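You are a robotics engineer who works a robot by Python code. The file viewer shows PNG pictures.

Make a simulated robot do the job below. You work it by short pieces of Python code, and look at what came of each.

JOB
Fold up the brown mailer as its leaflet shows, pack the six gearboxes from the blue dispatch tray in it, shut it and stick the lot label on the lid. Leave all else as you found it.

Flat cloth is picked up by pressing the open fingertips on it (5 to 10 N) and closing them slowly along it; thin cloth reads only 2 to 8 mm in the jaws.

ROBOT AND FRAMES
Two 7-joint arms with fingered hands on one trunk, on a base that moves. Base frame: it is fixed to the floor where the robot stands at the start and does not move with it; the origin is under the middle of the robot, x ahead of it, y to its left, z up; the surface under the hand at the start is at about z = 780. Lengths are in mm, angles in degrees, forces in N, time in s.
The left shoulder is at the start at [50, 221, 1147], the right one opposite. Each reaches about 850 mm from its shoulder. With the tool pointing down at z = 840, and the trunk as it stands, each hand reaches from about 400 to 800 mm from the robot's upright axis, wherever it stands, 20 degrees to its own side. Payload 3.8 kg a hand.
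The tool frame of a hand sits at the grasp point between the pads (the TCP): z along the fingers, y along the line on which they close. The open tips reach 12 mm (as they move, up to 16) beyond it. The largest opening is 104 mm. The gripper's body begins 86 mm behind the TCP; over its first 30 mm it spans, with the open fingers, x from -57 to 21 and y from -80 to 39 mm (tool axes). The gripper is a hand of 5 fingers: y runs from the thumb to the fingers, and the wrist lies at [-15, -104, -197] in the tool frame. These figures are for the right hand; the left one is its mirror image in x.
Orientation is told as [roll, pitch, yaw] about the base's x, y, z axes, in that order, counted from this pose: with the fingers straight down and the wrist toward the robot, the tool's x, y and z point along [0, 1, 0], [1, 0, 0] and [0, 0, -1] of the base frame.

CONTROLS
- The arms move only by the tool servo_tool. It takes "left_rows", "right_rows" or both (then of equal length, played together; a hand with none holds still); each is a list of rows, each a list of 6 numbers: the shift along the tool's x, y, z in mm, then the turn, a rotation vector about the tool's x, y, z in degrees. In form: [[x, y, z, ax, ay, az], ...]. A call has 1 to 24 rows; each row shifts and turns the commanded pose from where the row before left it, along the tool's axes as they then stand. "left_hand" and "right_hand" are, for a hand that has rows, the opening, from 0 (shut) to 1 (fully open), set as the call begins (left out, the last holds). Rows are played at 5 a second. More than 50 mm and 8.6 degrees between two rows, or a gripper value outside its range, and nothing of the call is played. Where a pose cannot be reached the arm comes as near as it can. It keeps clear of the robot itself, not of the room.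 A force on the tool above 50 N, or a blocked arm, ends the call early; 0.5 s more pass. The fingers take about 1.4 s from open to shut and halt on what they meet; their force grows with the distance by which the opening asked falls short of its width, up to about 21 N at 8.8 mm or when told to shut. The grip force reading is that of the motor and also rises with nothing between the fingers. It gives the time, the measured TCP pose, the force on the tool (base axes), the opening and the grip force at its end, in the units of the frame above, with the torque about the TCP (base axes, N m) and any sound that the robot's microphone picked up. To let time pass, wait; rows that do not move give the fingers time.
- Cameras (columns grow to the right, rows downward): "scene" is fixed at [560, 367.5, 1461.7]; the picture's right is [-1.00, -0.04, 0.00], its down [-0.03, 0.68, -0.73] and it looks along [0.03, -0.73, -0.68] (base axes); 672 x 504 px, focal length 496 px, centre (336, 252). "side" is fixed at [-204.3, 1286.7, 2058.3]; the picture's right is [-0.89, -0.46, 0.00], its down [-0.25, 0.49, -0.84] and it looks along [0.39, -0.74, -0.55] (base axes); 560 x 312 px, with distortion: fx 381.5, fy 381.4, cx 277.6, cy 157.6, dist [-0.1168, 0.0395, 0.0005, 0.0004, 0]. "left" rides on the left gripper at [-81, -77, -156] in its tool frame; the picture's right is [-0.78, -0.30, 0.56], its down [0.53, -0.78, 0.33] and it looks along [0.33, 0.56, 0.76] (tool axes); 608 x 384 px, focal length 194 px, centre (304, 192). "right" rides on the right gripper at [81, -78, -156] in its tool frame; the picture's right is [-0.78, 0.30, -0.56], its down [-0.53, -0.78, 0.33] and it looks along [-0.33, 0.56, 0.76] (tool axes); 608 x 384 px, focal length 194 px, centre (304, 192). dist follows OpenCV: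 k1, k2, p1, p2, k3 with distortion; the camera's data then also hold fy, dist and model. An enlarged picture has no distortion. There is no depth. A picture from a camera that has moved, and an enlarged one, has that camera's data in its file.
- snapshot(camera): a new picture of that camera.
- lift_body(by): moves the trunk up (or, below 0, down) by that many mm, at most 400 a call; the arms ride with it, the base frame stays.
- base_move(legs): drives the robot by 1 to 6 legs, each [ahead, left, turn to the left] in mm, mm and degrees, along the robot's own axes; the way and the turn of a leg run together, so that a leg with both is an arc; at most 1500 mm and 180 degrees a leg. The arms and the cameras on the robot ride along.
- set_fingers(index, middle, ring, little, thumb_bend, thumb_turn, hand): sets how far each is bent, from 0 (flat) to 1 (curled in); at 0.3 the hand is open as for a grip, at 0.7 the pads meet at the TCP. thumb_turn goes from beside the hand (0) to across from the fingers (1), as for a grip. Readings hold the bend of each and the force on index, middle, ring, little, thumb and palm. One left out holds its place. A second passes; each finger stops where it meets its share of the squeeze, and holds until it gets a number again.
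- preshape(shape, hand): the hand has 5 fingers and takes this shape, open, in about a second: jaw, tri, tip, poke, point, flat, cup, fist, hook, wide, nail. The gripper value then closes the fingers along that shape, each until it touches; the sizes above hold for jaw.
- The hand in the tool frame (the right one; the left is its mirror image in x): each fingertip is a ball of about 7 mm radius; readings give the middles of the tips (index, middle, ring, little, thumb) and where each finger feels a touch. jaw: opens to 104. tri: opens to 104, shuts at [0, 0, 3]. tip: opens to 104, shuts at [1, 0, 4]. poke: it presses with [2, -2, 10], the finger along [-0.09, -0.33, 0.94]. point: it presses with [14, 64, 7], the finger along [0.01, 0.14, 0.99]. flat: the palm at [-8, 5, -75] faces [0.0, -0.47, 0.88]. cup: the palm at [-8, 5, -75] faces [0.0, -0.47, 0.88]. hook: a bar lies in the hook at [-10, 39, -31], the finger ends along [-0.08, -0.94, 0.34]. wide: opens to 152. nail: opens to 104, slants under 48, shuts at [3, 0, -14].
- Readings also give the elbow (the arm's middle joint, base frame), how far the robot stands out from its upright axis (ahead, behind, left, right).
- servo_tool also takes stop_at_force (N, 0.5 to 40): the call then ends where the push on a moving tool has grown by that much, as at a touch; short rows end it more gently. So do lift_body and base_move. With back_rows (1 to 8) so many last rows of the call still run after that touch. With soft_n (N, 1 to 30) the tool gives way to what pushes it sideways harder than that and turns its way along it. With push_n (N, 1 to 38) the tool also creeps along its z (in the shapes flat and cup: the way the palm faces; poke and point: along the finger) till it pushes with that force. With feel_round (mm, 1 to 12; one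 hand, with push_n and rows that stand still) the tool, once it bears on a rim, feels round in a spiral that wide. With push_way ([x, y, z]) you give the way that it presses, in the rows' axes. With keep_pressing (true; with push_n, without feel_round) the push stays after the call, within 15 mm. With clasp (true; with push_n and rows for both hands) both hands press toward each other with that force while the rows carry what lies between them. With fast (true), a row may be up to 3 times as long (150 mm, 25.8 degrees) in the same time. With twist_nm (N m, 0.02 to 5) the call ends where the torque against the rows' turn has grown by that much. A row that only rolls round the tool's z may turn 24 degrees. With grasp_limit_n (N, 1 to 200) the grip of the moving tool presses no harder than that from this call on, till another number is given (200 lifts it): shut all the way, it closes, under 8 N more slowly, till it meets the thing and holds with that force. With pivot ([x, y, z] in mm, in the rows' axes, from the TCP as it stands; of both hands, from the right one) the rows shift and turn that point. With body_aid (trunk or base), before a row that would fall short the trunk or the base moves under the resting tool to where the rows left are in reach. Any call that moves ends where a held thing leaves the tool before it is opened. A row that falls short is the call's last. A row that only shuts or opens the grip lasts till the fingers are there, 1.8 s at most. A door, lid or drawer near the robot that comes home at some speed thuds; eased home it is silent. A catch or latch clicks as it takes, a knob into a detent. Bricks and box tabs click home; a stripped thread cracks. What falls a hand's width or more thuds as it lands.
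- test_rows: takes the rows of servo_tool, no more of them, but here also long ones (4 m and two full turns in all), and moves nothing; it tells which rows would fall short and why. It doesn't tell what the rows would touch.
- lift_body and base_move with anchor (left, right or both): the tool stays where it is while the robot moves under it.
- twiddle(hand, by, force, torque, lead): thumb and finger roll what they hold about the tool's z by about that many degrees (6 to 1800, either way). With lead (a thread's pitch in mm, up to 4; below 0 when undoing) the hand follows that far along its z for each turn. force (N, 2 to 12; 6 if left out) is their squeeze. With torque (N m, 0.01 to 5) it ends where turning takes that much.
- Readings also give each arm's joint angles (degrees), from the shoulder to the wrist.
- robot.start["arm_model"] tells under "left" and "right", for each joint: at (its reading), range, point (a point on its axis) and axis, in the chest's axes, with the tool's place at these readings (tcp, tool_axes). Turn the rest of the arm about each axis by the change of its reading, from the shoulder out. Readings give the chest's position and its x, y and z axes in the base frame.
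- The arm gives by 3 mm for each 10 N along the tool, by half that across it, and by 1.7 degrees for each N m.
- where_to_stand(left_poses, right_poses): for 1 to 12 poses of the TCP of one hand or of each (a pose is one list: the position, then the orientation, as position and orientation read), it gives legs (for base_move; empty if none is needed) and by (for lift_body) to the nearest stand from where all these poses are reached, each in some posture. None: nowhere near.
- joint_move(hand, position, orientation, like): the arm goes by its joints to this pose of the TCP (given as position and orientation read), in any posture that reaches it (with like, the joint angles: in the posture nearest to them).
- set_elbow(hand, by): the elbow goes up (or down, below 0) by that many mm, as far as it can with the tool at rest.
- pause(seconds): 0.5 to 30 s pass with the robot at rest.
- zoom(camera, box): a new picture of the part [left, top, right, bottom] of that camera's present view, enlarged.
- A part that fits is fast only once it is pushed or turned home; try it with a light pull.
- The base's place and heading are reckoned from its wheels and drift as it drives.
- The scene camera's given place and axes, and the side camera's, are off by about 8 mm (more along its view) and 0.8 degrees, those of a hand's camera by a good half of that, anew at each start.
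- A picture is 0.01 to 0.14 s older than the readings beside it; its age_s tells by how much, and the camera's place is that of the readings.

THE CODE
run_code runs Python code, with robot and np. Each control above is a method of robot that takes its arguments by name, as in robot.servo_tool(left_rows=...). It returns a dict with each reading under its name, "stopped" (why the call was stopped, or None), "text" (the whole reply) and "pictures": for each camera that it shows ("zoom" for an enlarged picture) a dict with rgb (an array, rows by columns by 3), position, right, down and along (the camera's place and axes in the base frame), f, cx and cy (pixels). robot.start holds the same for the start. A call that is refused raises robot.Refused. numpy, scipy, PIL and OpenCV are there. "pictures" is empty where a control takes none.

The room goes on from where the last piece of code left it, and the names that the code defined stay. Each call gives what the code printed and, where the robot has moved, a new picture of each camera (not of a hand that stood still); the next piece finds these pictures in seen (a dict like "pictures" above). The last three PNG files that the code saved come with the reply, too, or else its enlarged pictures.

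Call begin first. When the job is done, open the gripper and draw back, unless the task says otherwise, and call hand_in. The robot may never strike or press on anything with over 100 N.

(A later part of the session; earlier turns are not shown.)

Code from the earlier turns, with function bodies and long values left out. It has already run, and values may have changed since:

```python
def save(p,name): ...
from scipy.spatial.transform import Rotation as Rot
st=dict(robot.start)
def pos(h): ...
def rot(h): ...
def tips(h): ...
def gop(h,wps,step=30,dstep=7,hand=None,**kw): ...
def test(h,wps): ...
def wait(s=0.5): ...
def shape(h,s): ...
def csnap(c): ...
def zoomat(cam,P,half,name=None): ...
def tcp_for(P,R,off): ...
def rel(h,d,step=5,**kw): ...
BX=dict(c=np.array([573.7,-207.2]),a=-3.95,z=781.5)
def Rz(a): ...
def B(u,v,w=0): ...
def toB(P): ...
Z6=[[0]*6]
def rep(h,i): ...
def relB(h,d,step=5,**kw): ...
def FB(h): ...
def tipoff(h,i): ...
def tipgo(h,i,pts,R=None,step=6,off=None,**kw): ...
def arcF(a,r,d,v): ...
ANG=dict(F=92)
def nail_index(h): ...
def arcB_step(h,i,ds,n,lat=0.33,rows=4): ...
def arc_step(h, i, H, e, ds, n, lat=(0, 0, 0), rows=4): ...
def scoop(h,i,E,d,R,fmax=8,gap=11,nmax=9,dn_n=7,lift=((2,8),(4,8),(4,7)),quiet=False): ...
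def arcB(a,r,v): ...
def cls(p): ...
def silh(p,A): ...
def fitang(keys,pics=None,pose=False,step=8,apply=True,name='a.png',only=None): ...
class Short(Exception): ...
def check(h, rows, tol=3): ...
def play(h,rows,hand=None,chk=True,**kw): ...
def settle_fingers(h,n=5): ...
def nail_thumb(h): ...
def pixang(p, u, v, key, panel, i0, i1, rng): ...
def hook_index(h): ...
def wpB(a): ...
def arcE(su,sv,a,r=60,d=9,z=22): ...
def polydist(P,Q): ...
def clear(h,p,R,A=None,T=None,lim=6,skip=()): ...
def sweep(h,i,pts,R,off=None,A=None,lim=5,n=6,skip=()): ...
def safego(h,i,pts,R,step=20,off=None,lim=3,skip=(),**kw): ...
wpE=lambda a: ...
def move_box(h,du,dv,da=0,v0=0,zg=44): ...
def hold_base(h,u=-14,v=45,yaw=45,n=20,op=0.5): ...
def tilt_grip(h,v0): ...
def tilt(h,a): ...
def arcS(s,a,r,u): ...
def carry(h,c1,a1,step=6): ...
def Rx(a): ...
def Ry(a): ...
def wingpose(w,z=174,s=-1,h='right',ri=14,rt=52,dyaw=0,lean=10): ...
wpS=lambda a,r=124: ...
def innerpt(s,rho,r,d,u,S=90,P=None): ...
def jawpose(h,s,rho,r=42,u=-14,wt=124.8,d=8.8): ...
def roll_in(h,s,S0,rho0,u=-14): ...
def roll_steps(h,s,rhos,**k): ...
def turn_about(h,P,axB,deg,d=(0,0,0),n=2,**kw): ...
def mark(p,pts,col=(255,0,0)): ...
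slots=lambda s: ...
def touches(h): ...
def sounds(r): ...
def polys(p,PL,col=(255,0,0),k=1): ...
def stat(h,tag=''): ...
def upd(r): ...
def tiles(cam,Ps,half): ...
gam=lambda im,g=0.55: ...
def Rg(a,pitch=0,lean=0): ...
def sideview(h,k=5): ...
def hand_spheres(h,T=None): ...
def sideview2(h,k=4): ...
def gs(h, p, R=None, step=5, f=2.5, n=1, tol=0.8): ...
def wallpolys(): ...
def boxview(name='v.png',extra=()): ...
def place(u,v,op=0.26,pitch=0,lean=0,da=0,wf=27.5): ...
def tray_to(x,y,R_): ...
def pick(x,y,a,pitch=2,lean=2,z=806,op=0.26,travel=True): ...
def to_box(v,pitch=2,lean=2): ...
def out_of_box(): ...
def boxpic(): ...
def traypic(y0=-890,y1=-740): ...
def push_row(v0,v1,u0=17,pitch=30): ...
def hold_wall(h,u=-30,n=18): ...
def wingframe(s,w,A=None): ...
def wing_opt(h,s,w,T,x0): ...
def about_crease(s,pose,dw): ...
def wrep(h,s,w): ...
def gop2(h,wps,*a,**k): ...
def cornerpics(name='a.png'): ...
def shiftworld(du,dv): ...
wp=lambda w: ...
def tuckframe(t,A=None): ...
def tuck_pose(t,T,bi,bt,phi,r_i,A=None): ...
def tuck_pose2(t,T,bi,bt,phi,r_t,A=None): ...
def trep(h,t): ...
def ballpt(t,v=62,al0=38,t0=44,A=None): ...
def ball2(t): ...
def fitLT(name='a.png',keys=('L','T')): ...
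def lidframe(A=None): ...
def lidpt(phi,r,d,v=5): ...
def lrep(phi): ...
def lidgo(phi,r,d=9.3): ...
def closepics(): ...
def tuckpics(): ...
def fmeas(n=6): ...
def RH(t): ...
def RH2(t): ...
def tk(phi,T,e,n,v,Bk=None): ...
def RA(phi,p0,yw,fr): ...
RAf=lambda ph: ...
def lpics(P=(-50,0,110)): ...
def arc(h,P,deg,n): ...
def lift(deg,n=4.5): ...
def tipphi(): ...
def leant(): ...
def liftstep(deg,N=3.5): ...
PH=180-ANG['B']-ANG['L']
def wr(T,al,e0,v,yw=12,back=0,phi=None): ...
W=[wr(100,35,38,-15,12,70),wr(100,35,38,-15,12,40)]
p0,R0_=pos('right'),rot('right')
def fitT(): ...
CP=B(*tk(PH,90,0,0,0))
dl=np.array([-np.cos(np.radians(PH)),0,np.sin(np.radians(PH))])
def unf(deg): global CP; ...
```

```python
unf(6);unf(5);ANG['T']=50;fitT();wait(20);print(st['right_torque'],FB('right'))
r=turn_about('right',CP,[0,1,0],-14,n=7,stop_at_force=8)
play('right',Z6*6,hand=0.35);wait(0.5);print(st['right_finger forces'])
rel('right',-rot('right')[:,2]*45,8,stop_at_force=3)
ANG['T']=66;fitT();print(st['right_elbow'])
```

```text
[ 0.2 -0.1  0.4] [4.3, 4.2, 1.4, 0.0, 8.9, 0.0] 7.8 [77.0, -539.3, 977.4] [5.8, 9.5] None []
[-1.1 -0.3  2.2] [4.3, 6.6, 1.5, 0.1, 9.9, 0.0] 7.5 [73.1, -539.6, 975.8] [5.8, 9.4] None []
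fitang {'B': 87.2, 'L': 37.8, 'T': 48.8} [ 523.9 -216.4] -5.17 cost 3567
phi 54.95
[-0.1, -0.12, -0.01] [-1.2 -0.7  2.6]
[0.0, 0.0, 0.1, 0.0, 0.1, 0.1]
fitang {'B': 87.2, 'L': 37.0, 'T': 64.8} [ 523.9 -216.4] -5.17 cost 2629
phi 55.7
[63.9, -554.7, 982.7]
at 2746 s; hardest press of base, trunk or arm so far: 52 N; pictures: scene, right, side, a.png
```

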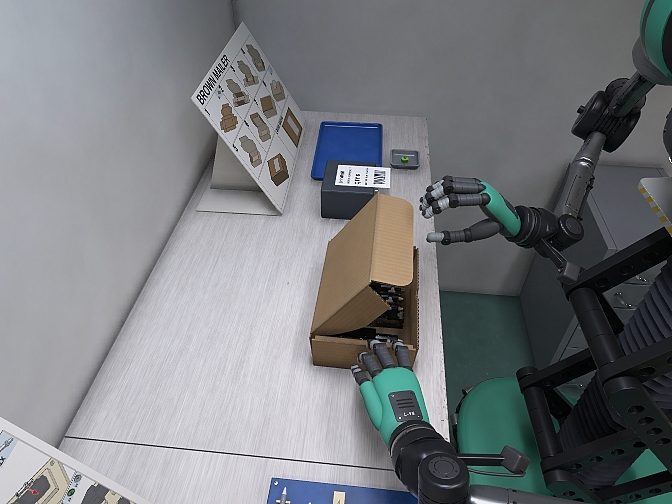

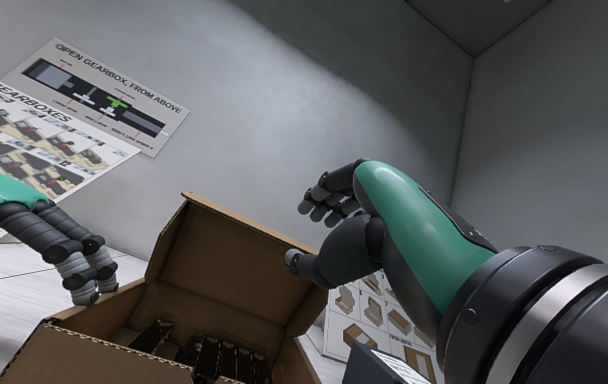

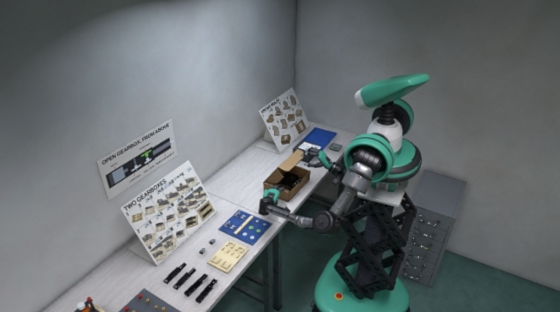

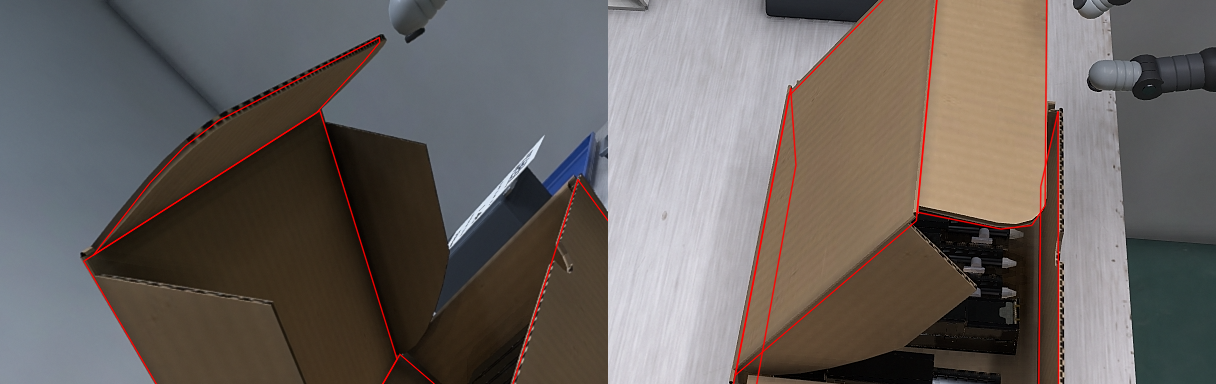

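```python
rel('right',-rot('right')[:,2]*15+[0,0,15],8)
play('right',Z6*1,grasp_limit_n=200)
shape('right','point');wait(0.6);offS=tipoff('right',0);print(st['right_fingertips'])
ANG['B']=87.3
def Cpose(phi,T,e=38,n=8.7,v=0):
    dl_=8+27*np.clip((phi-T+80)/71,0,1);R=RAf(16+dl_)
    return tcp_for(B(*tk(phi,T,e,n,v)),R,offS),R
CS=[(55.7,65),(48,71),(42,77),(36,83),(31,90),(26,96),(22,98),(18,97)]
W=[Cpose(55.7,65,n=30)]+[Cpose(*c) for c in CS]
print(test('right',W)[:200])
for c in CS: print(c,np.round(tk(*c,38,8.7,0)),np.round(tk(*c,58,1.5,0)),clear('right',*Cpose(*c),dict(ANG,L=180-87.3-c[0],T=c[1]),lim=6))
p0,R0_=pos('right'),rot('right');print([clear('right',p0+(W[0][0]-p0)*t,R0_@Rot.from_rotvec(Rot.from_matrix(R0_.T@W[0][1]).as_rotvec()*t).as_matrix(),lim=10) for t in (0,0.25,0.5,0.75,1)])
save(csnap('right')['rgb'],'a.png')
```

```text
[[14.0, 61.7, 0.1], [-10.3, -8.1, -57.0], [-25.0, -9.7, -62.1], [-36.3, -10.3, -66.9], [18.1, 31.2, -27.2]]
every row is in reach
right fingertips at the last pose, as now bent (base frame): [[446.0, -209.0, 857.0], [377.0, -267.0, 834.0], [378.0, -283.0, 834.0], [380.0, -295.0, 836.0], [407.0, -222.0, 849.
(55.7, 65) [-43.   0. 192.] [-61.   0. 182.] index_tip/T:0
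(48, 71) [-58.   0. 171.] [-74.   0. 156.] index_tip/T:-0
(42, 77) [-67.   0. 152.] [-79.   0. 134.] index_tip/T:0
(36, 83) [-73.   0. 132.] [-81.   0. 113.] index_tip/T:-0
(31, 90) [-75.   0. 115.] [-79.   0.  94.] index_tip/T:0
(26, 96) [-75.   0.  99.] [-75.   0.  78.] index_tip/T:-0
(22, 98) [-76.   0.  88.] [-74.   0.  67.] index_tip/T:-0
(18, 97) [-78.   0.  77.] [-74.   0.  56.] index_tip/F:3 index_tip/T:-0
['', '', '', '', '']
at 2749 s; hardest press of base, trunk or arm so far: 52 N; pictures: scene, right, side, a.png
```

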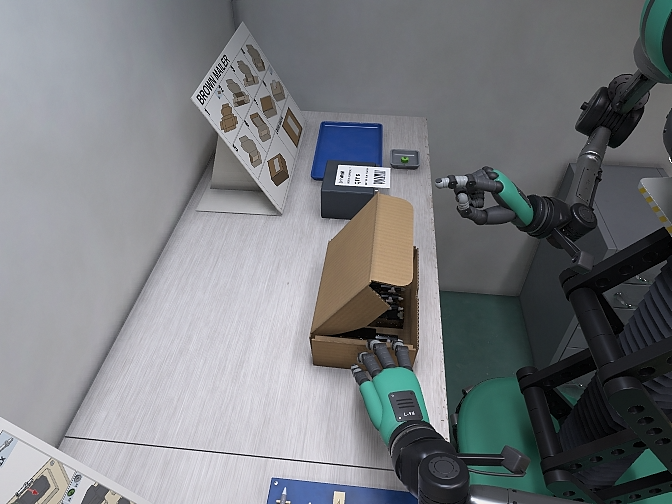

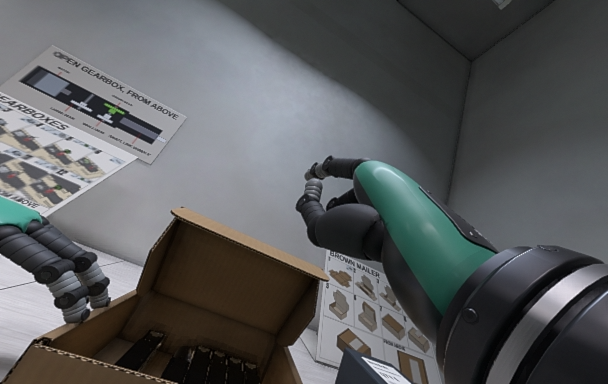

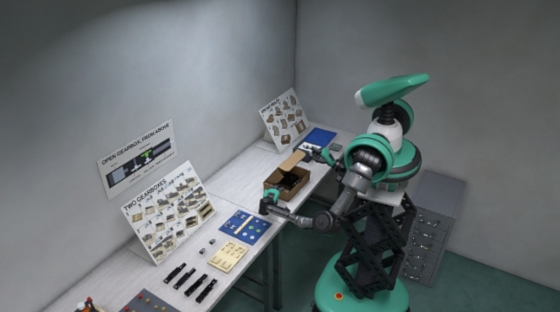

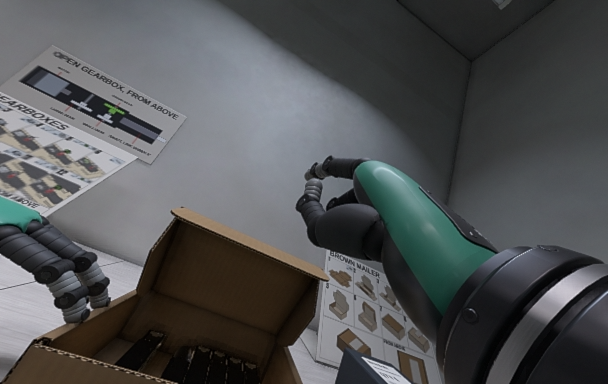

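```python
r=gop('right',[W[0]],15,5);print(st['right_elbow'],leant())
gs('right',*Cpose(55.7,65,n=13),step=4,f=2,n=2);rep('right',0)
for c in CS[:4]:
    r=gop2('right',[Cpose(*c)],4,stop_at_force=7);rep('right',0);print(st['right_elbow'],leant())
    if r['stopped']: break
ANG.update(L=180-87.3-36,T=83)
def fitC():
    A=fitang(['B','L','T'],[zoomat('scene',B(0,0,90),110),zoomat('left',B(-40,0,100),100)],pose=False,step=3,apply=True,name=None);ph=180-ANG['B']-ANG['L']
    print('phi',round(ph,1),'edge outer',np.round(tk(ph,ANG['T'],58,1.5,0),1));return ph
fitC();lpics((-50,0,100))
```

```text
[115.0, -637.9, 1060.5] []
r tip [-43.6  -1.  198.3] touch None F [0.6 0.1 0.1] ff [0.1, 0.0, 0.0, 0.1, 0.0, 0.0] 
r tip [-43.5   0.2 190.7] touch None F [ 0.2  0.1 -0.6] ff [0.0, 0.0, 0.1, 0.0, 0.0, 0.0] 
[108.6, -632.8, 1056.9] []
r tip [-57.1   1.8 172.6] touch [-55.3   0.7 167.8] F [-0.2 -0.5  0.8] ff [0.4, 0.0, 0.0, 0.0, 0.0, 0.0] 
[84.0, -627.2, 1040.8] []
r tip [-66.3  -0.6 152.5] touch [-63.5  -0.8 148.1] F [-0.5  0.9  0.6] ff [1.1, 0.1, 0.0, 0.0, 0.1, 0.0] 
[57.8, -613.2, 1031.2] []
r tip [-72.6   1.  131.2] touch [-66.6   1.8 128.7] F [-0.8  0.5  1.3] ff [0.9, 0.0, 0.1, 0.1, 0.0, 0.0] 
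[32.8, -594.5, 1010.3] []
fitang {'B': 86.9, 'L': 57.8, 'T': 79.6} [ 523.9 -216.4] -5.17 cost 2761
phi 35.3 edge outer [-83.8   0.  113.4]
at 2762 s; hardest press of base, trunk or arm so far: 52 N; pictures: scene, right, side, a.png
```

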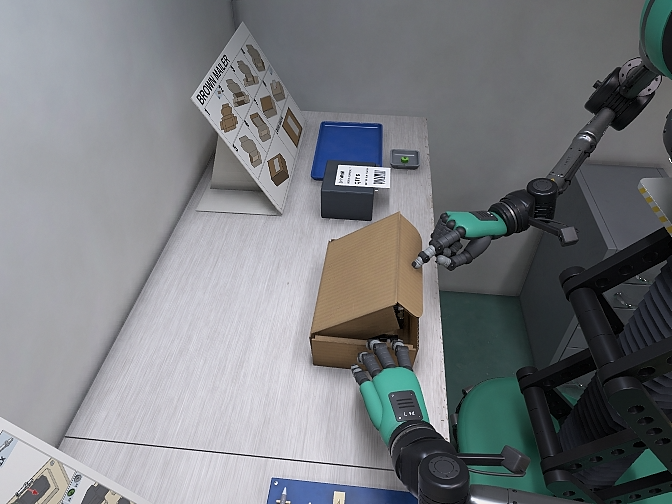

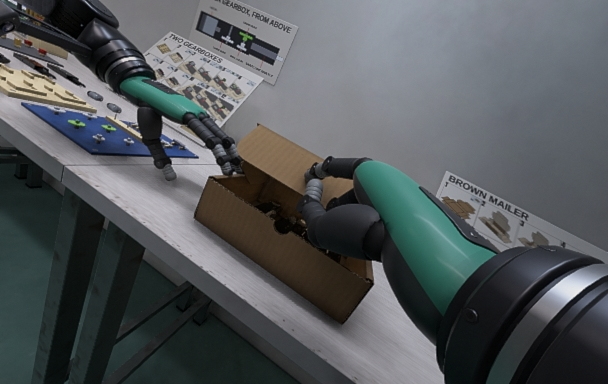

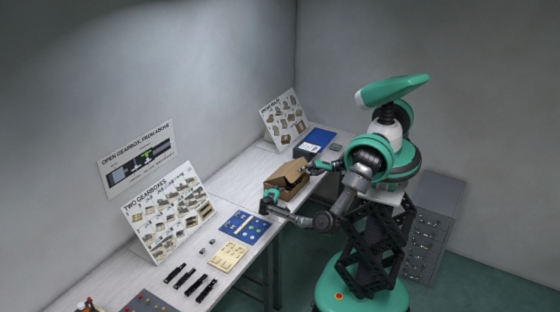

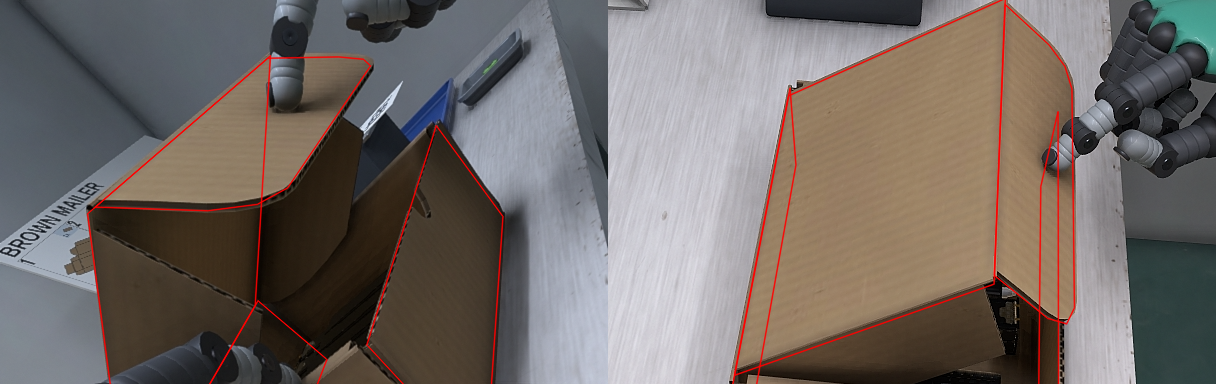

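```python
for c in [(42,74),(48,67)]: gop2('right',[Cpose(*c)],5,stop_at_force=7)
gop2('right',[Cpose(52,65,n=22)],5,stop_at_force=7);gop2('right',[Cpose(55,65,n=34,e=25)],8,stop_at_force=7);rep('right',0)
ANG.update(L=180-87.3-51,T=66);ph=fitC()
def Lpose(phi,r=132,n=9,v=0):
    R=RAf(46);b=np.radians(ANG['B']-90);f=np.radians(phi)
    q=np.array([77.2-65*np.sin(b),1.5+65*np.cos(b)])+r*np.array([-np.cos(f),np.sin(f)])+n*np.array([np.sin(f),np.cos(f)])
    return tcp_for(B(q[0],v,q[1]),R,offS),R
for f in (ph,40,30,20,10): print(f,clear('right',*Lpose(f,140),dict(ANG,L=180-ANG['B']-f),lim=6))
print(test('right',[Lpose(ph,175,25),Lpose(ph,140,22)]+[Lpose(f,140) for f in (ph,40,30,20,10)])[:200])
lpics((-30,0,130))
```

```text
r tip [-33.7  -1.3 217.7] touch None F [ 0.3 -0.2  0.2] ff [0.0, 0.1, 0.0, 0.0, 0.0, 0.0] 
fitang {'B': 87.3, 'L': 42.1, 'T': 70.6} [ 523.9 -216.4] -5.17 cost 3066
phi 50.6 edge outer [-69.6   0.  163.6]
50.625 index/L:5 index_tip/L:1 index/T:5 index_tip/T:3 middle/T:-8 middle_tip/T:-4 ring/T:-9 ring_tip/T:-6 little/T:-9 little_tip/T:-6 thumb/T:-3 thumb_tip/T:-2
40 index_tip/L:1 index_tip/T:4 middle/T:-1 ring/T:-5 ring_tip/T:6 little/T:-2 little_tip/T:4
30 index_tip/L:1 index_tip/T:5 middle/T:5 ring/T:2 little/T:3
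20 index_tip/L:0 index_tip/T:5
10 index_tip/L:0 index_tip/T:5
every row is in reach
right fingertips at the last pose, as now bent (base frame): [[468.0, -212.0, 879.0], [395.0, -268.0, 882.0], [396.0, -284.0, 881.0], [398.0, -297.0, 882.0], [430.0, -225.0, 885.
at 2768 s; hardest press of base, trunk or arm so far: 52 N; pictures: scene, right, side, a.png
```

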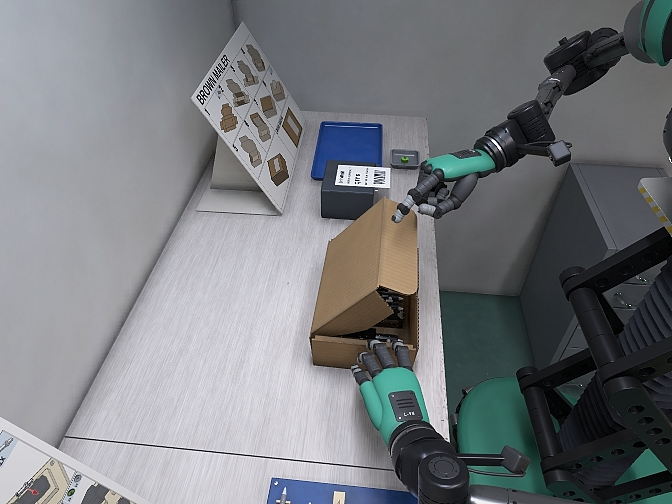

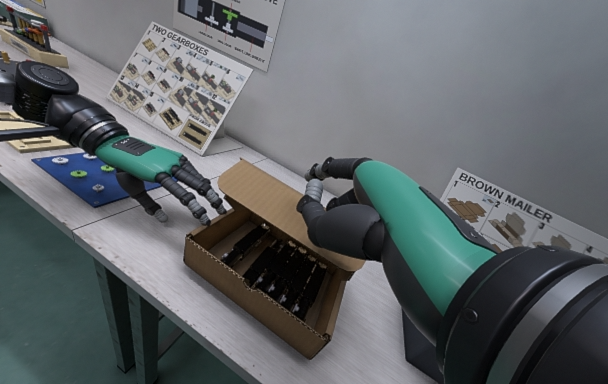

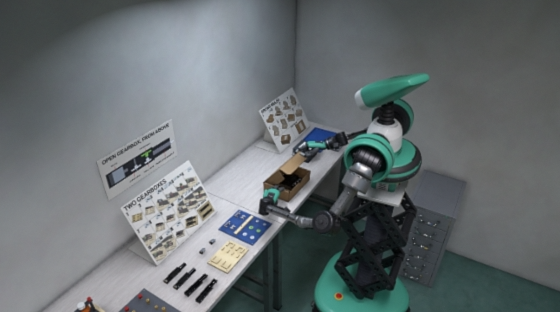

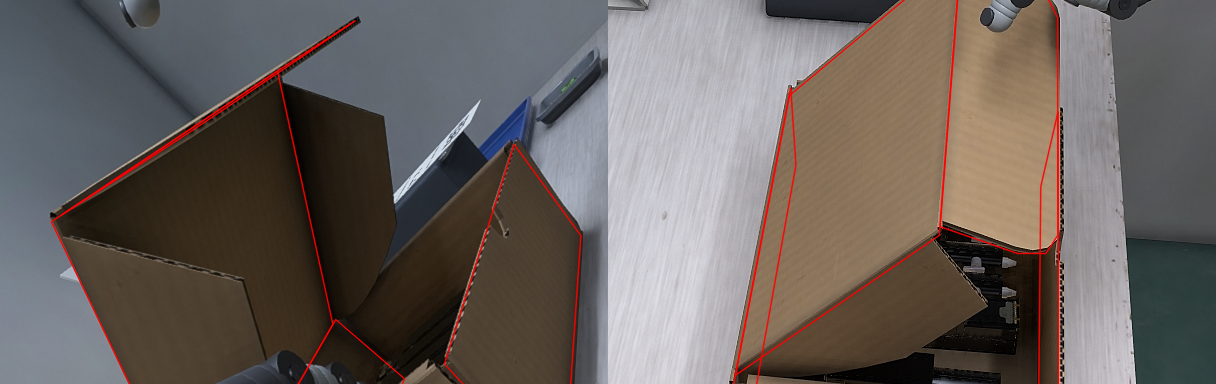

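```python
ANG['T']=68
def Lpose(phi,r=140,n=9,v=0,k=None):
    R=RAf(max(40,phi+22) if k is None else k);b=np.radians(ANG['B']-90);f=np.radians(phi)
    q=np.array([77.2-65*np.sin(b),1.5+65*np.cos(b)])+r*np.array([-np.cos(f),np.sin(f)])+n*np.array([np.sin(f),np.cos(f)])
    return tcp_for(B(q[0],v,q[1]),R,offS),R
for f in (ph,40,30,20,10): print(f,clear('right',*Lpose(f),dict(ANG,L=180-ANG['B']-f),lim=6))
W=[Lpose(ph,178,12),Lpose(ph,160,26),Lpose(ph,141,20)]
print([clear('right',*w,lim=6) for w in W])
print(test('right',W+[Lpose(f) for f in (ph,40,30,20,10)])[:200])
save(csnap('right')['rgb'],'a.png')
```

```text
50.625 index_tip/L:1 index_tip/T:6 ring/T:4 little/T:6
40 index_tip/L:1 index_tip/T:6 ring/T:4 little/T:6
30 index_tip/L:1 index_tip/T:6 ring/T:4 little/T:6
20 index_tip/L:1 index_tip/T:6 ring/T:4 little/T:6
10 index_tip/L:0 index_tip/T:5
['', '', '']
every row is in reach
right fingertips at the last pose, as now bent (base frame): [[468.0, -212.0, 879.0], [395.0, -268.0, 875.0], [396.0, -284.0, 874.0], [398.0, -297.0, 875.0], [429.0, -225.0, 881.
at 2768 s; hardest press of base, trunk or arm so far: 52 N; pictures: scene, side, a.png
```

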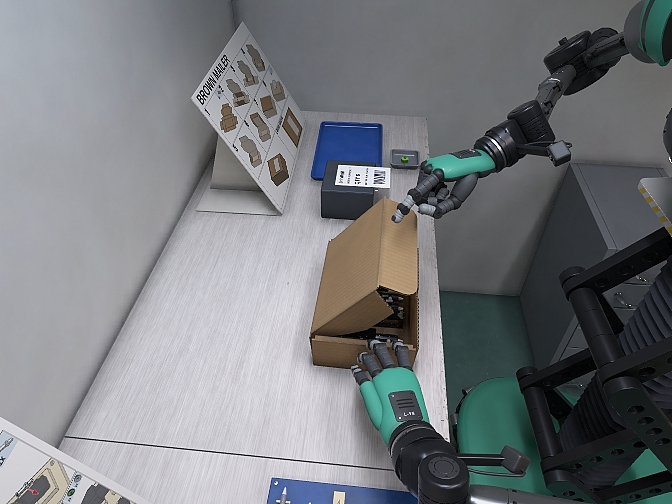

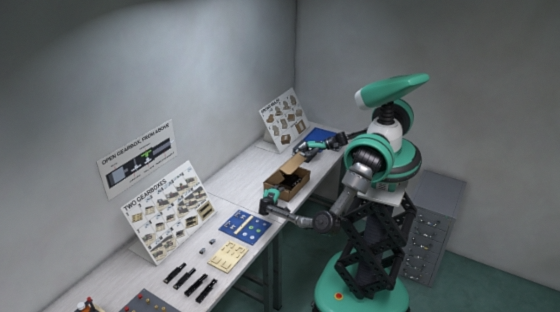

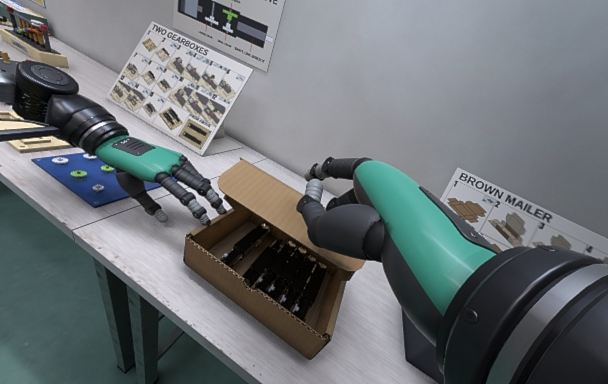

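```python
LP=lambda f,r=138,n=9: Lpose(f,r,n,0,max(44,f+26))
r=gop('right',[LP(ph,178,12),LP(ph,160,26)],10,4);print(st['right_elbow'],leant())
gs('right',*LP(ph,139,17),step=4,f=2,n=1)
for f in (50,44,38,32,26,20,15,11):
    r=gop2('right',[LP(f)],5,stop_at_force=6);rep('right',0)
    if r['stopped'] or leant(): break
t0=st['time_s']
for dt in (0.5,0.5,1,1,2,2,4,4,8,8):
    wait(dt);print(round(st['time_s']-t0,1),st['right_finger forces'][0],end=' | ')
print(st['left_finger forces'],st['right_elbow'])
ANG['L']=180-ANG['B']-11;fitC();lpics((-50,0,80))
```

```text
[188.6, -624.9, 1087.1] []
r tip [ -1.   -2.6 179.7] touch None F [ 0.2 -0.3 -0.3] ff [0.0, 0.0, 0.1, 0.1, 0.1, 0.0] 
r tip [-11.    0.7 168.8] touch None F [-0.8  0.8  0. ] ff [0.2, 0.0, 0.0, 0.0, 0.0, 0.0] 
r tip [-19.4  -0.2 159.1] touch [-23.7  -0.7 154.9] F [ 1.2  1.2 -0.1] ff [0.6, 0.1, 0.1, 0.0, 0.0, 0.1] 
r tip [-33.5  -0.6 146.8] touch [-35.9  -0.9 141.4] F [ 0.1 -1.2  0.1] ff [0.9, 0.1, 0.0, 0.0, 0.0, 0.0] 
r tip [-39.6   0.1 138.2] touch [-41.1  -0.3 131.8] F [-0.   0.2  0.4] ff [0.8, 0.0, 0.0, 0.0, 0.1, 0.0] 
r tip [-45.5   2.6 121.1] touch [-48.    2.1 115.3] F [-0.4  0.1  0.4] ff [0.9, 0.0, 0.1, 0.1, 0.1, 0.1] 
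r tip [-49.5  -0.6 110.5] touch [-51.2  -1.3 104.9] F [0.7 0.4 1. ] ff [1.1, 0.1, 0.0, 0.1, 0.0, 0.0] 
r tip [-53.2  -1.  101.6] touch [-54.   -1.5  95.9] F [ 1.3 -0.6  0.9] ff [1.0, 0.0, 0.0, 0.0, 0.0, 0.0] 
0.5 0.8 | 1.0 0.7 | 2.0 0.8 | 3.0 0.7 | 5.0 0.9 | 7.0 0.8 | 11.0 0.5 | 15.0 0.5 | 23.0 0.7 | 31.0 0.7 | [6.0, 9.2, 0.0, 0.1, 0.0, 0.1] [37.9, -588.2, 1002.8]
fitang {'B': 88.0, 'L': 78.7, 'T': 71.2} [ 523.9 -216.4] -5.17 cost 4974
phi 13.2 edge outer [-98.2   0.   52.4]
at 2814 s; hardest press of base, trunk or arm so far: 52 N; pictures: scene, right, side, a.png
```

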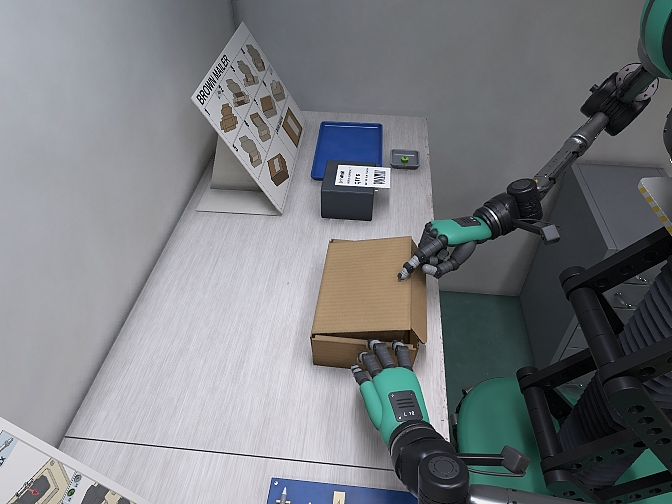

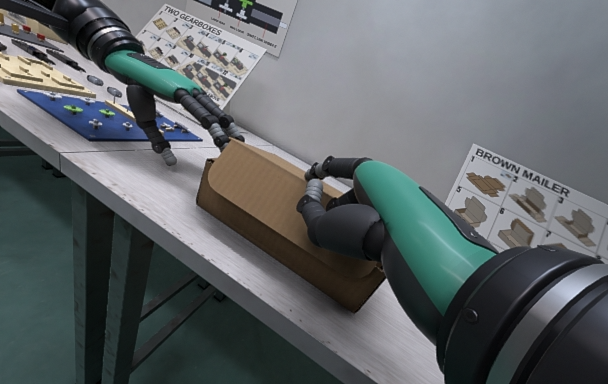

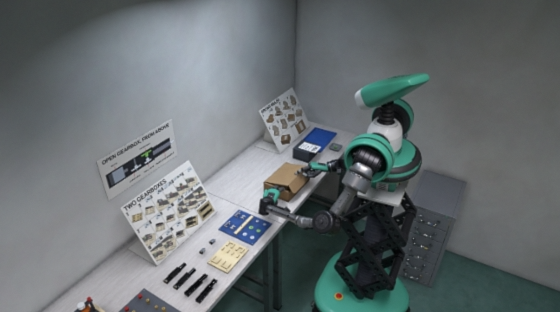

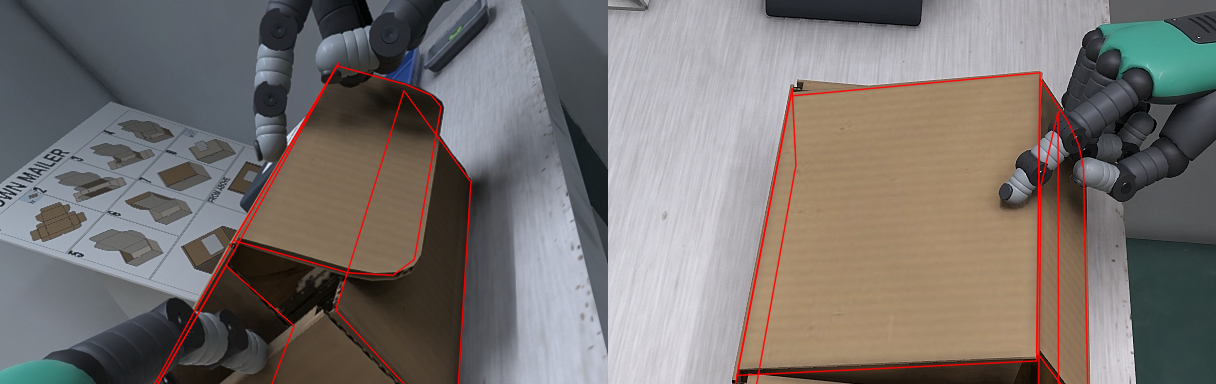

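```python
for f in (17,23,29,33): gop2('right',[Lpose(f,138,9,0,max(44,f+22))],5,stop_at_force=6)
rep('right',0);relB('right',[-15,0,14],6)
ANG.update(L=180-87.5-27,B=87.5,T=70);ph=fitC();lpics((-50,0,100))
def Cpose(phi,T,e=38,n=8.7,v=0,du=2.5):
    dl_=6+10*np.clip((phi-T+76)/33,0,1);R=RAf(16+dl_)
    return tcp_for(B(*(np.array(tk(phi,T,e,n,v,87.3))+[du,0,0])),R,offS),R
CS=[(ph,70),(ph-0.5,80),(25.5,90),(24,96),(21.5,97),(17,96)]
for c in CS: print(c,np.round(tk(*c,38,8.7,0,87.3)),np.round(tk(*c,58,1.5,0,87.3)),clear('right',*Cpose(*c,du=0),dict(ANG,B=87.3,L=180-87.3-c[0],T=c[1]),lim=6))
print(test('right',[Cpose(ph,70,e=20,n=32),Cpose(ph,70,n=20)]+[Cpose(*c) for c in CS])[:120])
```

```text
r tip [-30.5   0.3 149.1] touch None F [-0.6 -0.1 -0.5] ff [0.0, 0.0, 0.0, 0.1, 0.0, 0.1] 
fitang {'B': 87.9, 'L': 63.2, 'T': 70.4} [ 523.9 -216.4] -5.17 cost 3949
phi 28.9 edge outer [-95.7   0.  101.3]
(np.float64(28.875), 70) [-85.   0. 120.] [-95.   0. 102.] index_tip/T:0
(np.float64(28.375), 80) [-82.   0. 113.] [-88.   0.  93.] index_tip/T:0
(25.5, 90) [-79.   0. 100.] [-81.   0.  79.] index_tip/T:-0
(24, 96) [-76.   0.  94.] [-76.   0.  73.] index_tip/T:-0
(21.5, 97) [-77.   0.  87.] [-75.   0.  65.] index_tip/T:-0
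(17, 96) [-78.   0.  74.] [-75.   0.  53.] index_tip/F:2 index_tip/T:-0
every row is in reach
right fingertips at the last pose, as now bent (base frame): [[448.0, -210.0, 854.0], [379.0, -268
at 2820 s; hardest press of base, trunk or arm so far: 52 N; pictures: scene, right, side, a.png
```

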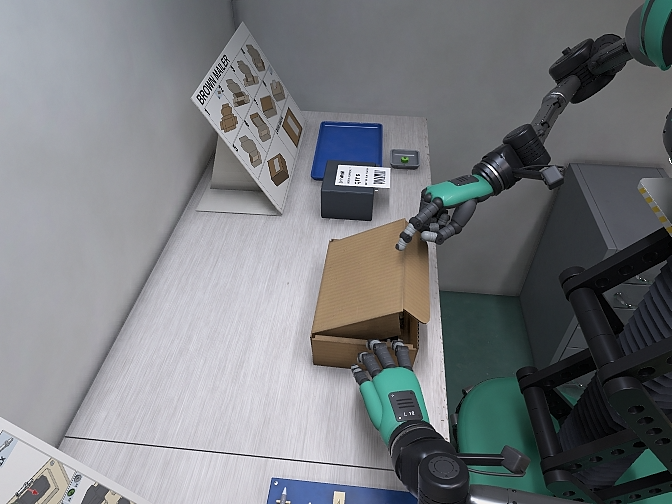

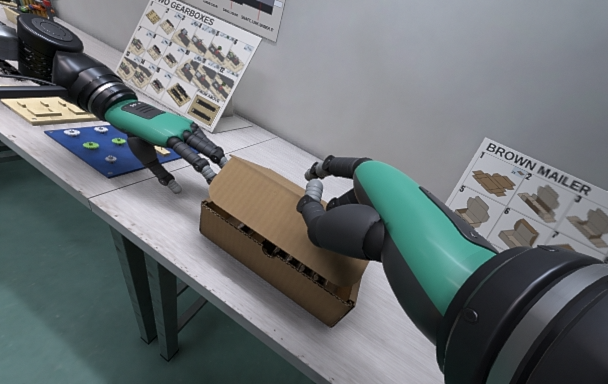

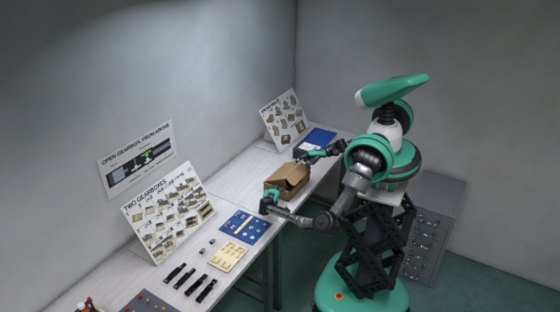

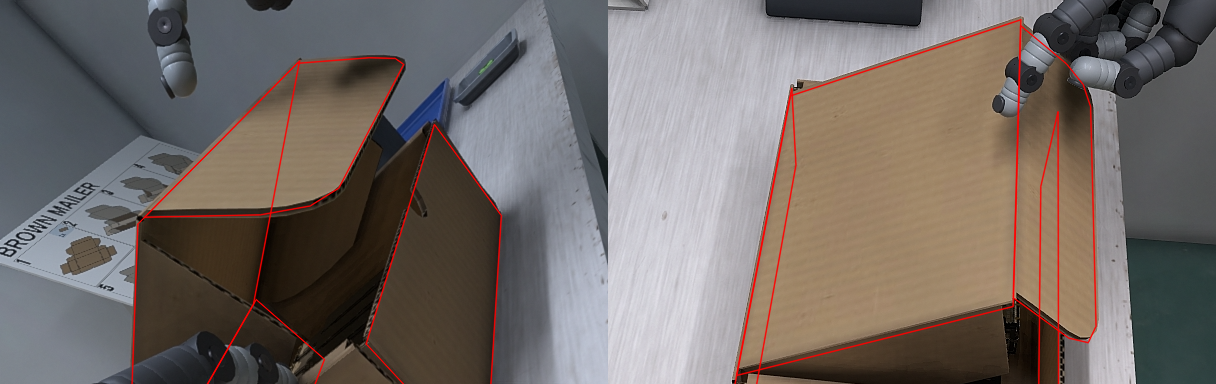

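```python
gop('right',[Cpose(ph,70,e=20,n=34),Cpose(ph,70,n=24)],10,4);print(st['right_elbow'],leant())
gs('right',*Cpose(ph,70,n=13,du=0),step=4,f=2,n=2);rep('right',0)
ANG['B']=87.3
hop=[(tcp_for(B(-92,0,86),RAf(24),offS),RAf(24)),(tcp_for(B(-88,0,134),RAf(38),offS),RAf(38)),(tcp_for(B(-50,0,131),RAf(44),offS),RAf(44))]
t0=st['time_s']
r=gop2('right',[Cpose(*c) for c in CS[1:]],4,stop_at_force=7);rep('right',0);pA=csnap('left');print(st['time_s']-t0)
if not r['stopped']:
    gop2('right',hop,16,6,chk=False);print(st['time_s']-t0)
    r=gop2('right',[Lpose(f,135,9,0,44) for f in (17,12,8)],5,stop_at_force=4,chk=False);rep('right',0);print(st['time_s']-t0)
ANG.update(L=180-87.3-8,T=90)
save(np.hstack([pA['rgb'],zoomat('left',B(-70,0,70),90)['rgb']]),'b.png')
print(st['left_finger forces'],st['right_elbow'],leant());lpics((-50,0,80))
```

```text
gop right err 4.6 None
[-11.6, -575.9, 1003.3] []
r tip [-85.8   0.1 125. ] touch None F [-0.2 -0.1 -0.3] ff [0.0, 0.0, 0.0, 0.0, 0.0, 0.0] 
r tip [-77.8  -0.4  75. ] touch [-70.5   1.   77.9] F [-2.8 -0.9  0.3] ff [3.5, 0.1, 0.0, 0.1, 0.0, 0.0] 
4.099999999999909
6.399999999999636
r tip [-52.6   1.5  95.2] touch [-52.2   0.8  92.1] F [ 0.9 -0.4  1.3] ff [1.7, 0.0, 0.0, 0.0, 0.1, 0.0] 
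8.799999999999727
[5.9, 9.1, 0.0, 0.0, 0.0, 0.0] [40.3, -585.2, 1001.3] []
at 2833 s; hardest press of base, trunk or arm so far: 52 N; pictures: scene, right, side, b.png, a.png
```

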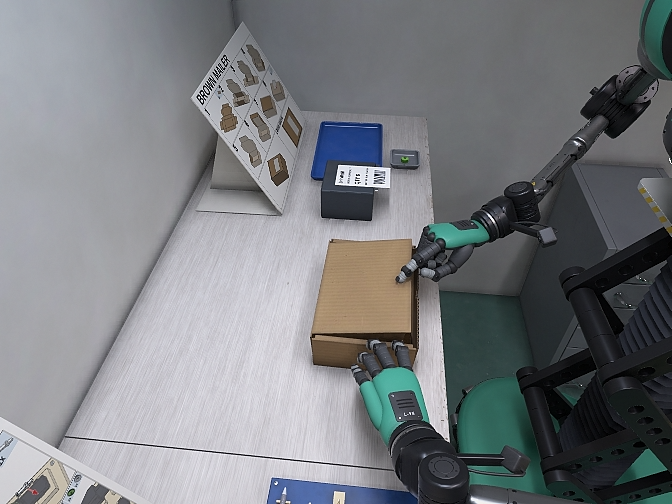

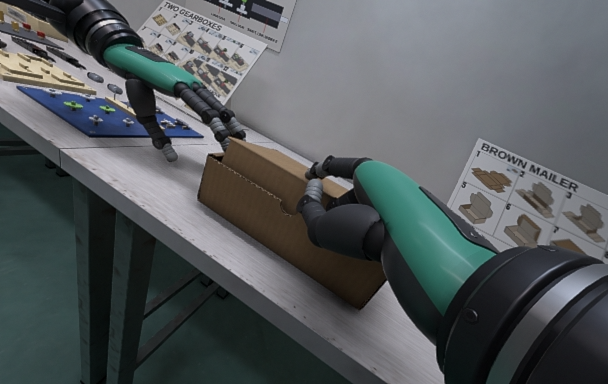

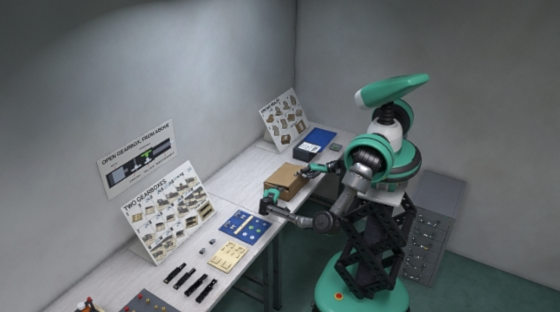

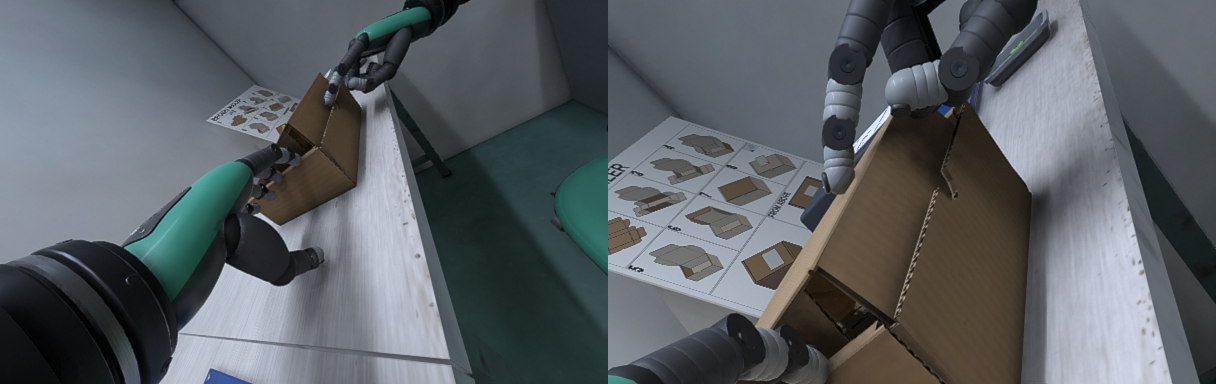

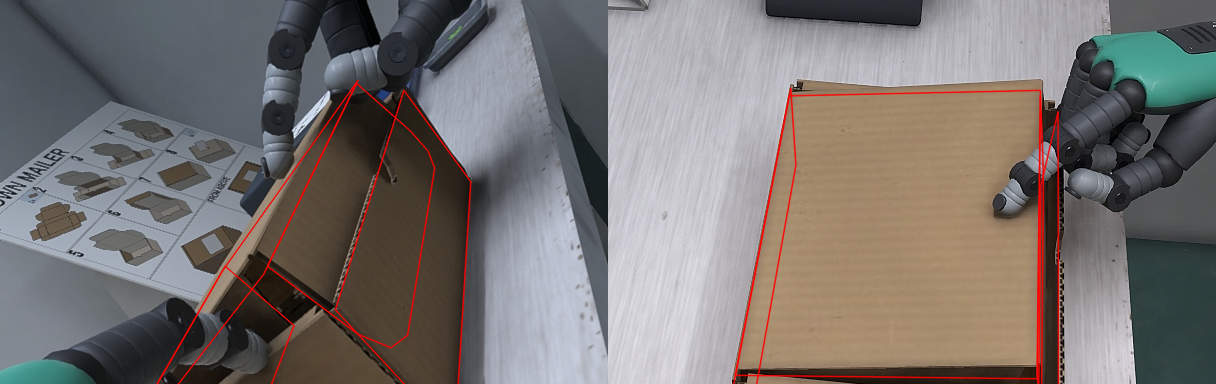

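```python
r=relB('left',[0,4,22],8);relB('left',[0,25,35],12)
print(st['left_finger forces'])
for f in (5,2,0):
    r=gop2('right',[Lpose(f,135,8,0,48)],4,stop_at_force=5,chk=False);rep('right',0)
    if r['stopped']: break
for i in range(8):
    if st['right_finger forces'][0]>3.5: break
    relB('right',[0,0,-1.5],1.5,stop_at_force=4);rep('right',0)
wait(30);rep('right',0)
ANG.update(B=89,L=92.5,T=88);lpics((-50,0,60))
```

```text
[0.1, 0.0, 0.0, 0.0, 0.0, 0.0]
r tip [-52.9   0.   88.8] touch [-54.5  -0.5  82.6] F [-0.1  0.4  2.1] ff [1.6, 0.0, 0.0, 0.0, 0.1, 0.0] 
r tip [-53.7  -0.2  76.5] touch [-53.7   0.3  70.8] F [ 0.5 -1.2  3.5] ff [1.0, 0.0, 2.1, 0.1, 0.0, 0.0] 
r tip [-54.9  -0.   78.7] touch [-54.8  -0.3  71.1] F [ 1.  -0.8  6.4] ff [0.9, 0.0, 4.9, 0.1, 0.0, 0.1] 
r tip [-55.    0.   78.6] touch [-55.1   0.6  71.1] F [-0.8 -0.9  6.6] ff [1.1, 0.0, 5.1, 0.1, 0.0, 0.0] 
r tip [-55.5  -0.2  76.8] touch [-54.7  -0.1  71.5] F [-3.   0.1  8. ] ff [0.7, 0.0, 7.7, 0.1, 0.1, 0.0] 
r tip [-53.3  -1.   72.6] touch [-52.1  -0.8  67.6] F [-1.9  0.2  3.7] ff [0.9, 0.0, 2.2, 0.0, 0.0, 0.1] 
r tip [-53.5  -2.3  70.8] touch [-54.2  -3.3  64.7] F [-1.7  0.   1. ] ff [1.0, 0.1, 2.2, 0.0, 0.0, 0.1] 
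r tip [-55.1  -0.4  70.3] touch [-54.7  -1.3  64.9] F [-1.  -0.2  2.1] ff [2.0, 0.0, 0.1, 0.0, 0.0, 0.1] 
r tip [-53.2  -2.8  69.3] touch [-53.9  -2.3  62.9] F [ 0.  -1.5  1.6] ff [2.0, 0.0, 0.0, 0.0, 0.0, 0.0] 
r tip [-54.6  -1.6  68.6] touch [-53.   -1.9  64.4] F [-1.9 -1.2  3.9] ff [4.1, 0.0, 0.0, 0.1, 0.0, 0.1] 
r tip [-53.7  -0.8  67.3] touch [-52.9  -0.5  63.8] F [ 0.6 -0.4  5. ] ff [4.4, 0.0, 0.0, 0.0, 0.0, 0.1]
at 2873 s; hardest press of base, trunk or arm so far: 52 N; pictures: scene, right, left, side, a.png
```

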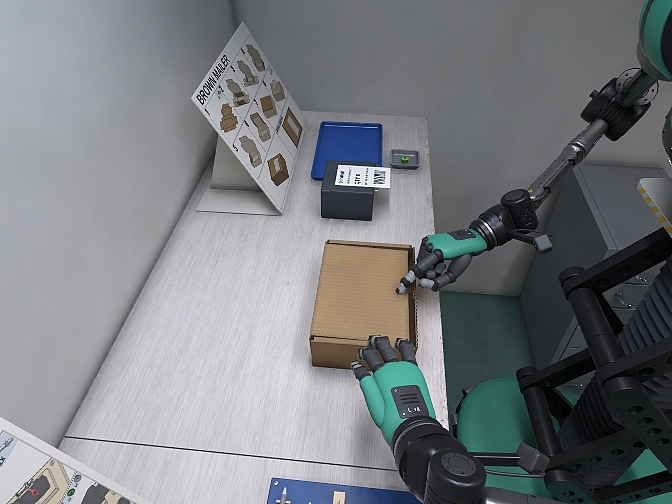

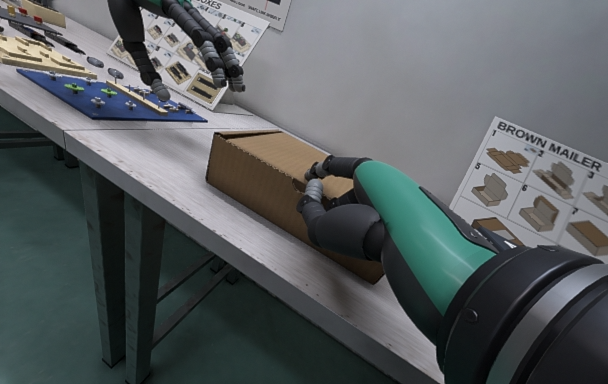

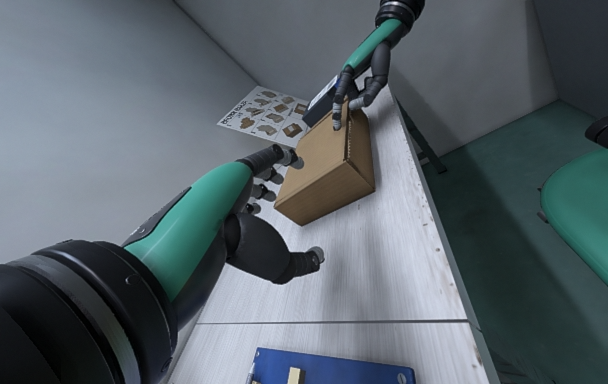

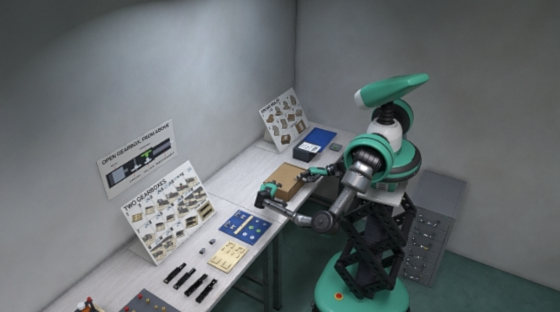

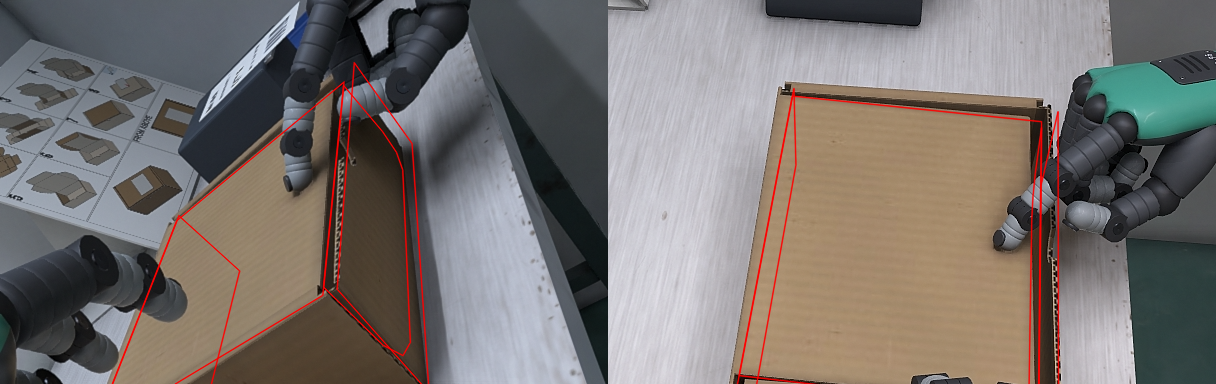

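```python
for i in range(6):
    relB('right',[-0.5,0,2.5],2.5);wait(0.5);rep('right',0)
relB('right',[-20,-10,40],10)
wait(10)
A=fitang(['B','L'],[zoomat('scene',B(0,0,50),100),zoomat('left',B(-20,0,50),110),zoomat('right',B(-30,0,50),130)],pose=True,step=2,apply=True,name='b.png');print(180-ANG['B']-ANG['L'])
def shutpics():
    a=[zoomat('scene',B(0,100,60),62)['rgb'][60:444,32:640],zoomat('left',B(-60,100,66),45)['rgb']]
    c=[zoomat('right',B(-70,90,66),45)['rgb'],zoomat('scene',B(0,-90,66),62)['rgb'][60:444,32:640]]
    save(np.vstack([np.hstack(a),np.hstack(c)]),'a.png')
shutpics()
```

```text
r tip [-53.7  -2.   69. ] touch [-52.8  -2.8  64.9] F [1.2 0.8 2.4] ff [2.7, 0.0, 0.1, 0.0, 0.1, 0.1] 
r tip [-53.7  -1.6  71.1] touch [-54.3  -1.4  63.8] F [-0.3 -0.7  1.1] ff [1.0, 0.1, 0.0, 0.0, 0.0, 0.1] 
r tip [-54.3  -0.2  73.9] touch None F [ 0.5 -0.2 -0.2] ff [0.1, 0.0, 0.0, 0.0, 0.1, 0.0] 
r tip [-55.8  -1.5  75.8] touch None F [0.3 0.1 0. ] ff [0.0, 0.0, 0.0, 0.0, 0.1, 0.0] 
r tip [-57.3  -1.   79. ] touch None F [-0.2 -0.  -0.8] ff [0.1, 0.1, 0.0, 0.0, 0.0, 0.1] 
r tip [-56.   -0.7  81.5] touch None F [ 0.4 -0.1 -0.1] ff [0.0, 0.0, 0.0, 0.0, 0.0, 0.0] 
fitang {'B': 87.5, 'L': 98.5} [ 526.9 -217.4] -3.75 cost 6549
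-6.049999999999997
at 2894 s; hardest press of base, trunk or arm so far: 52 N; pictures: scene, right, side, b.png, a.png
```

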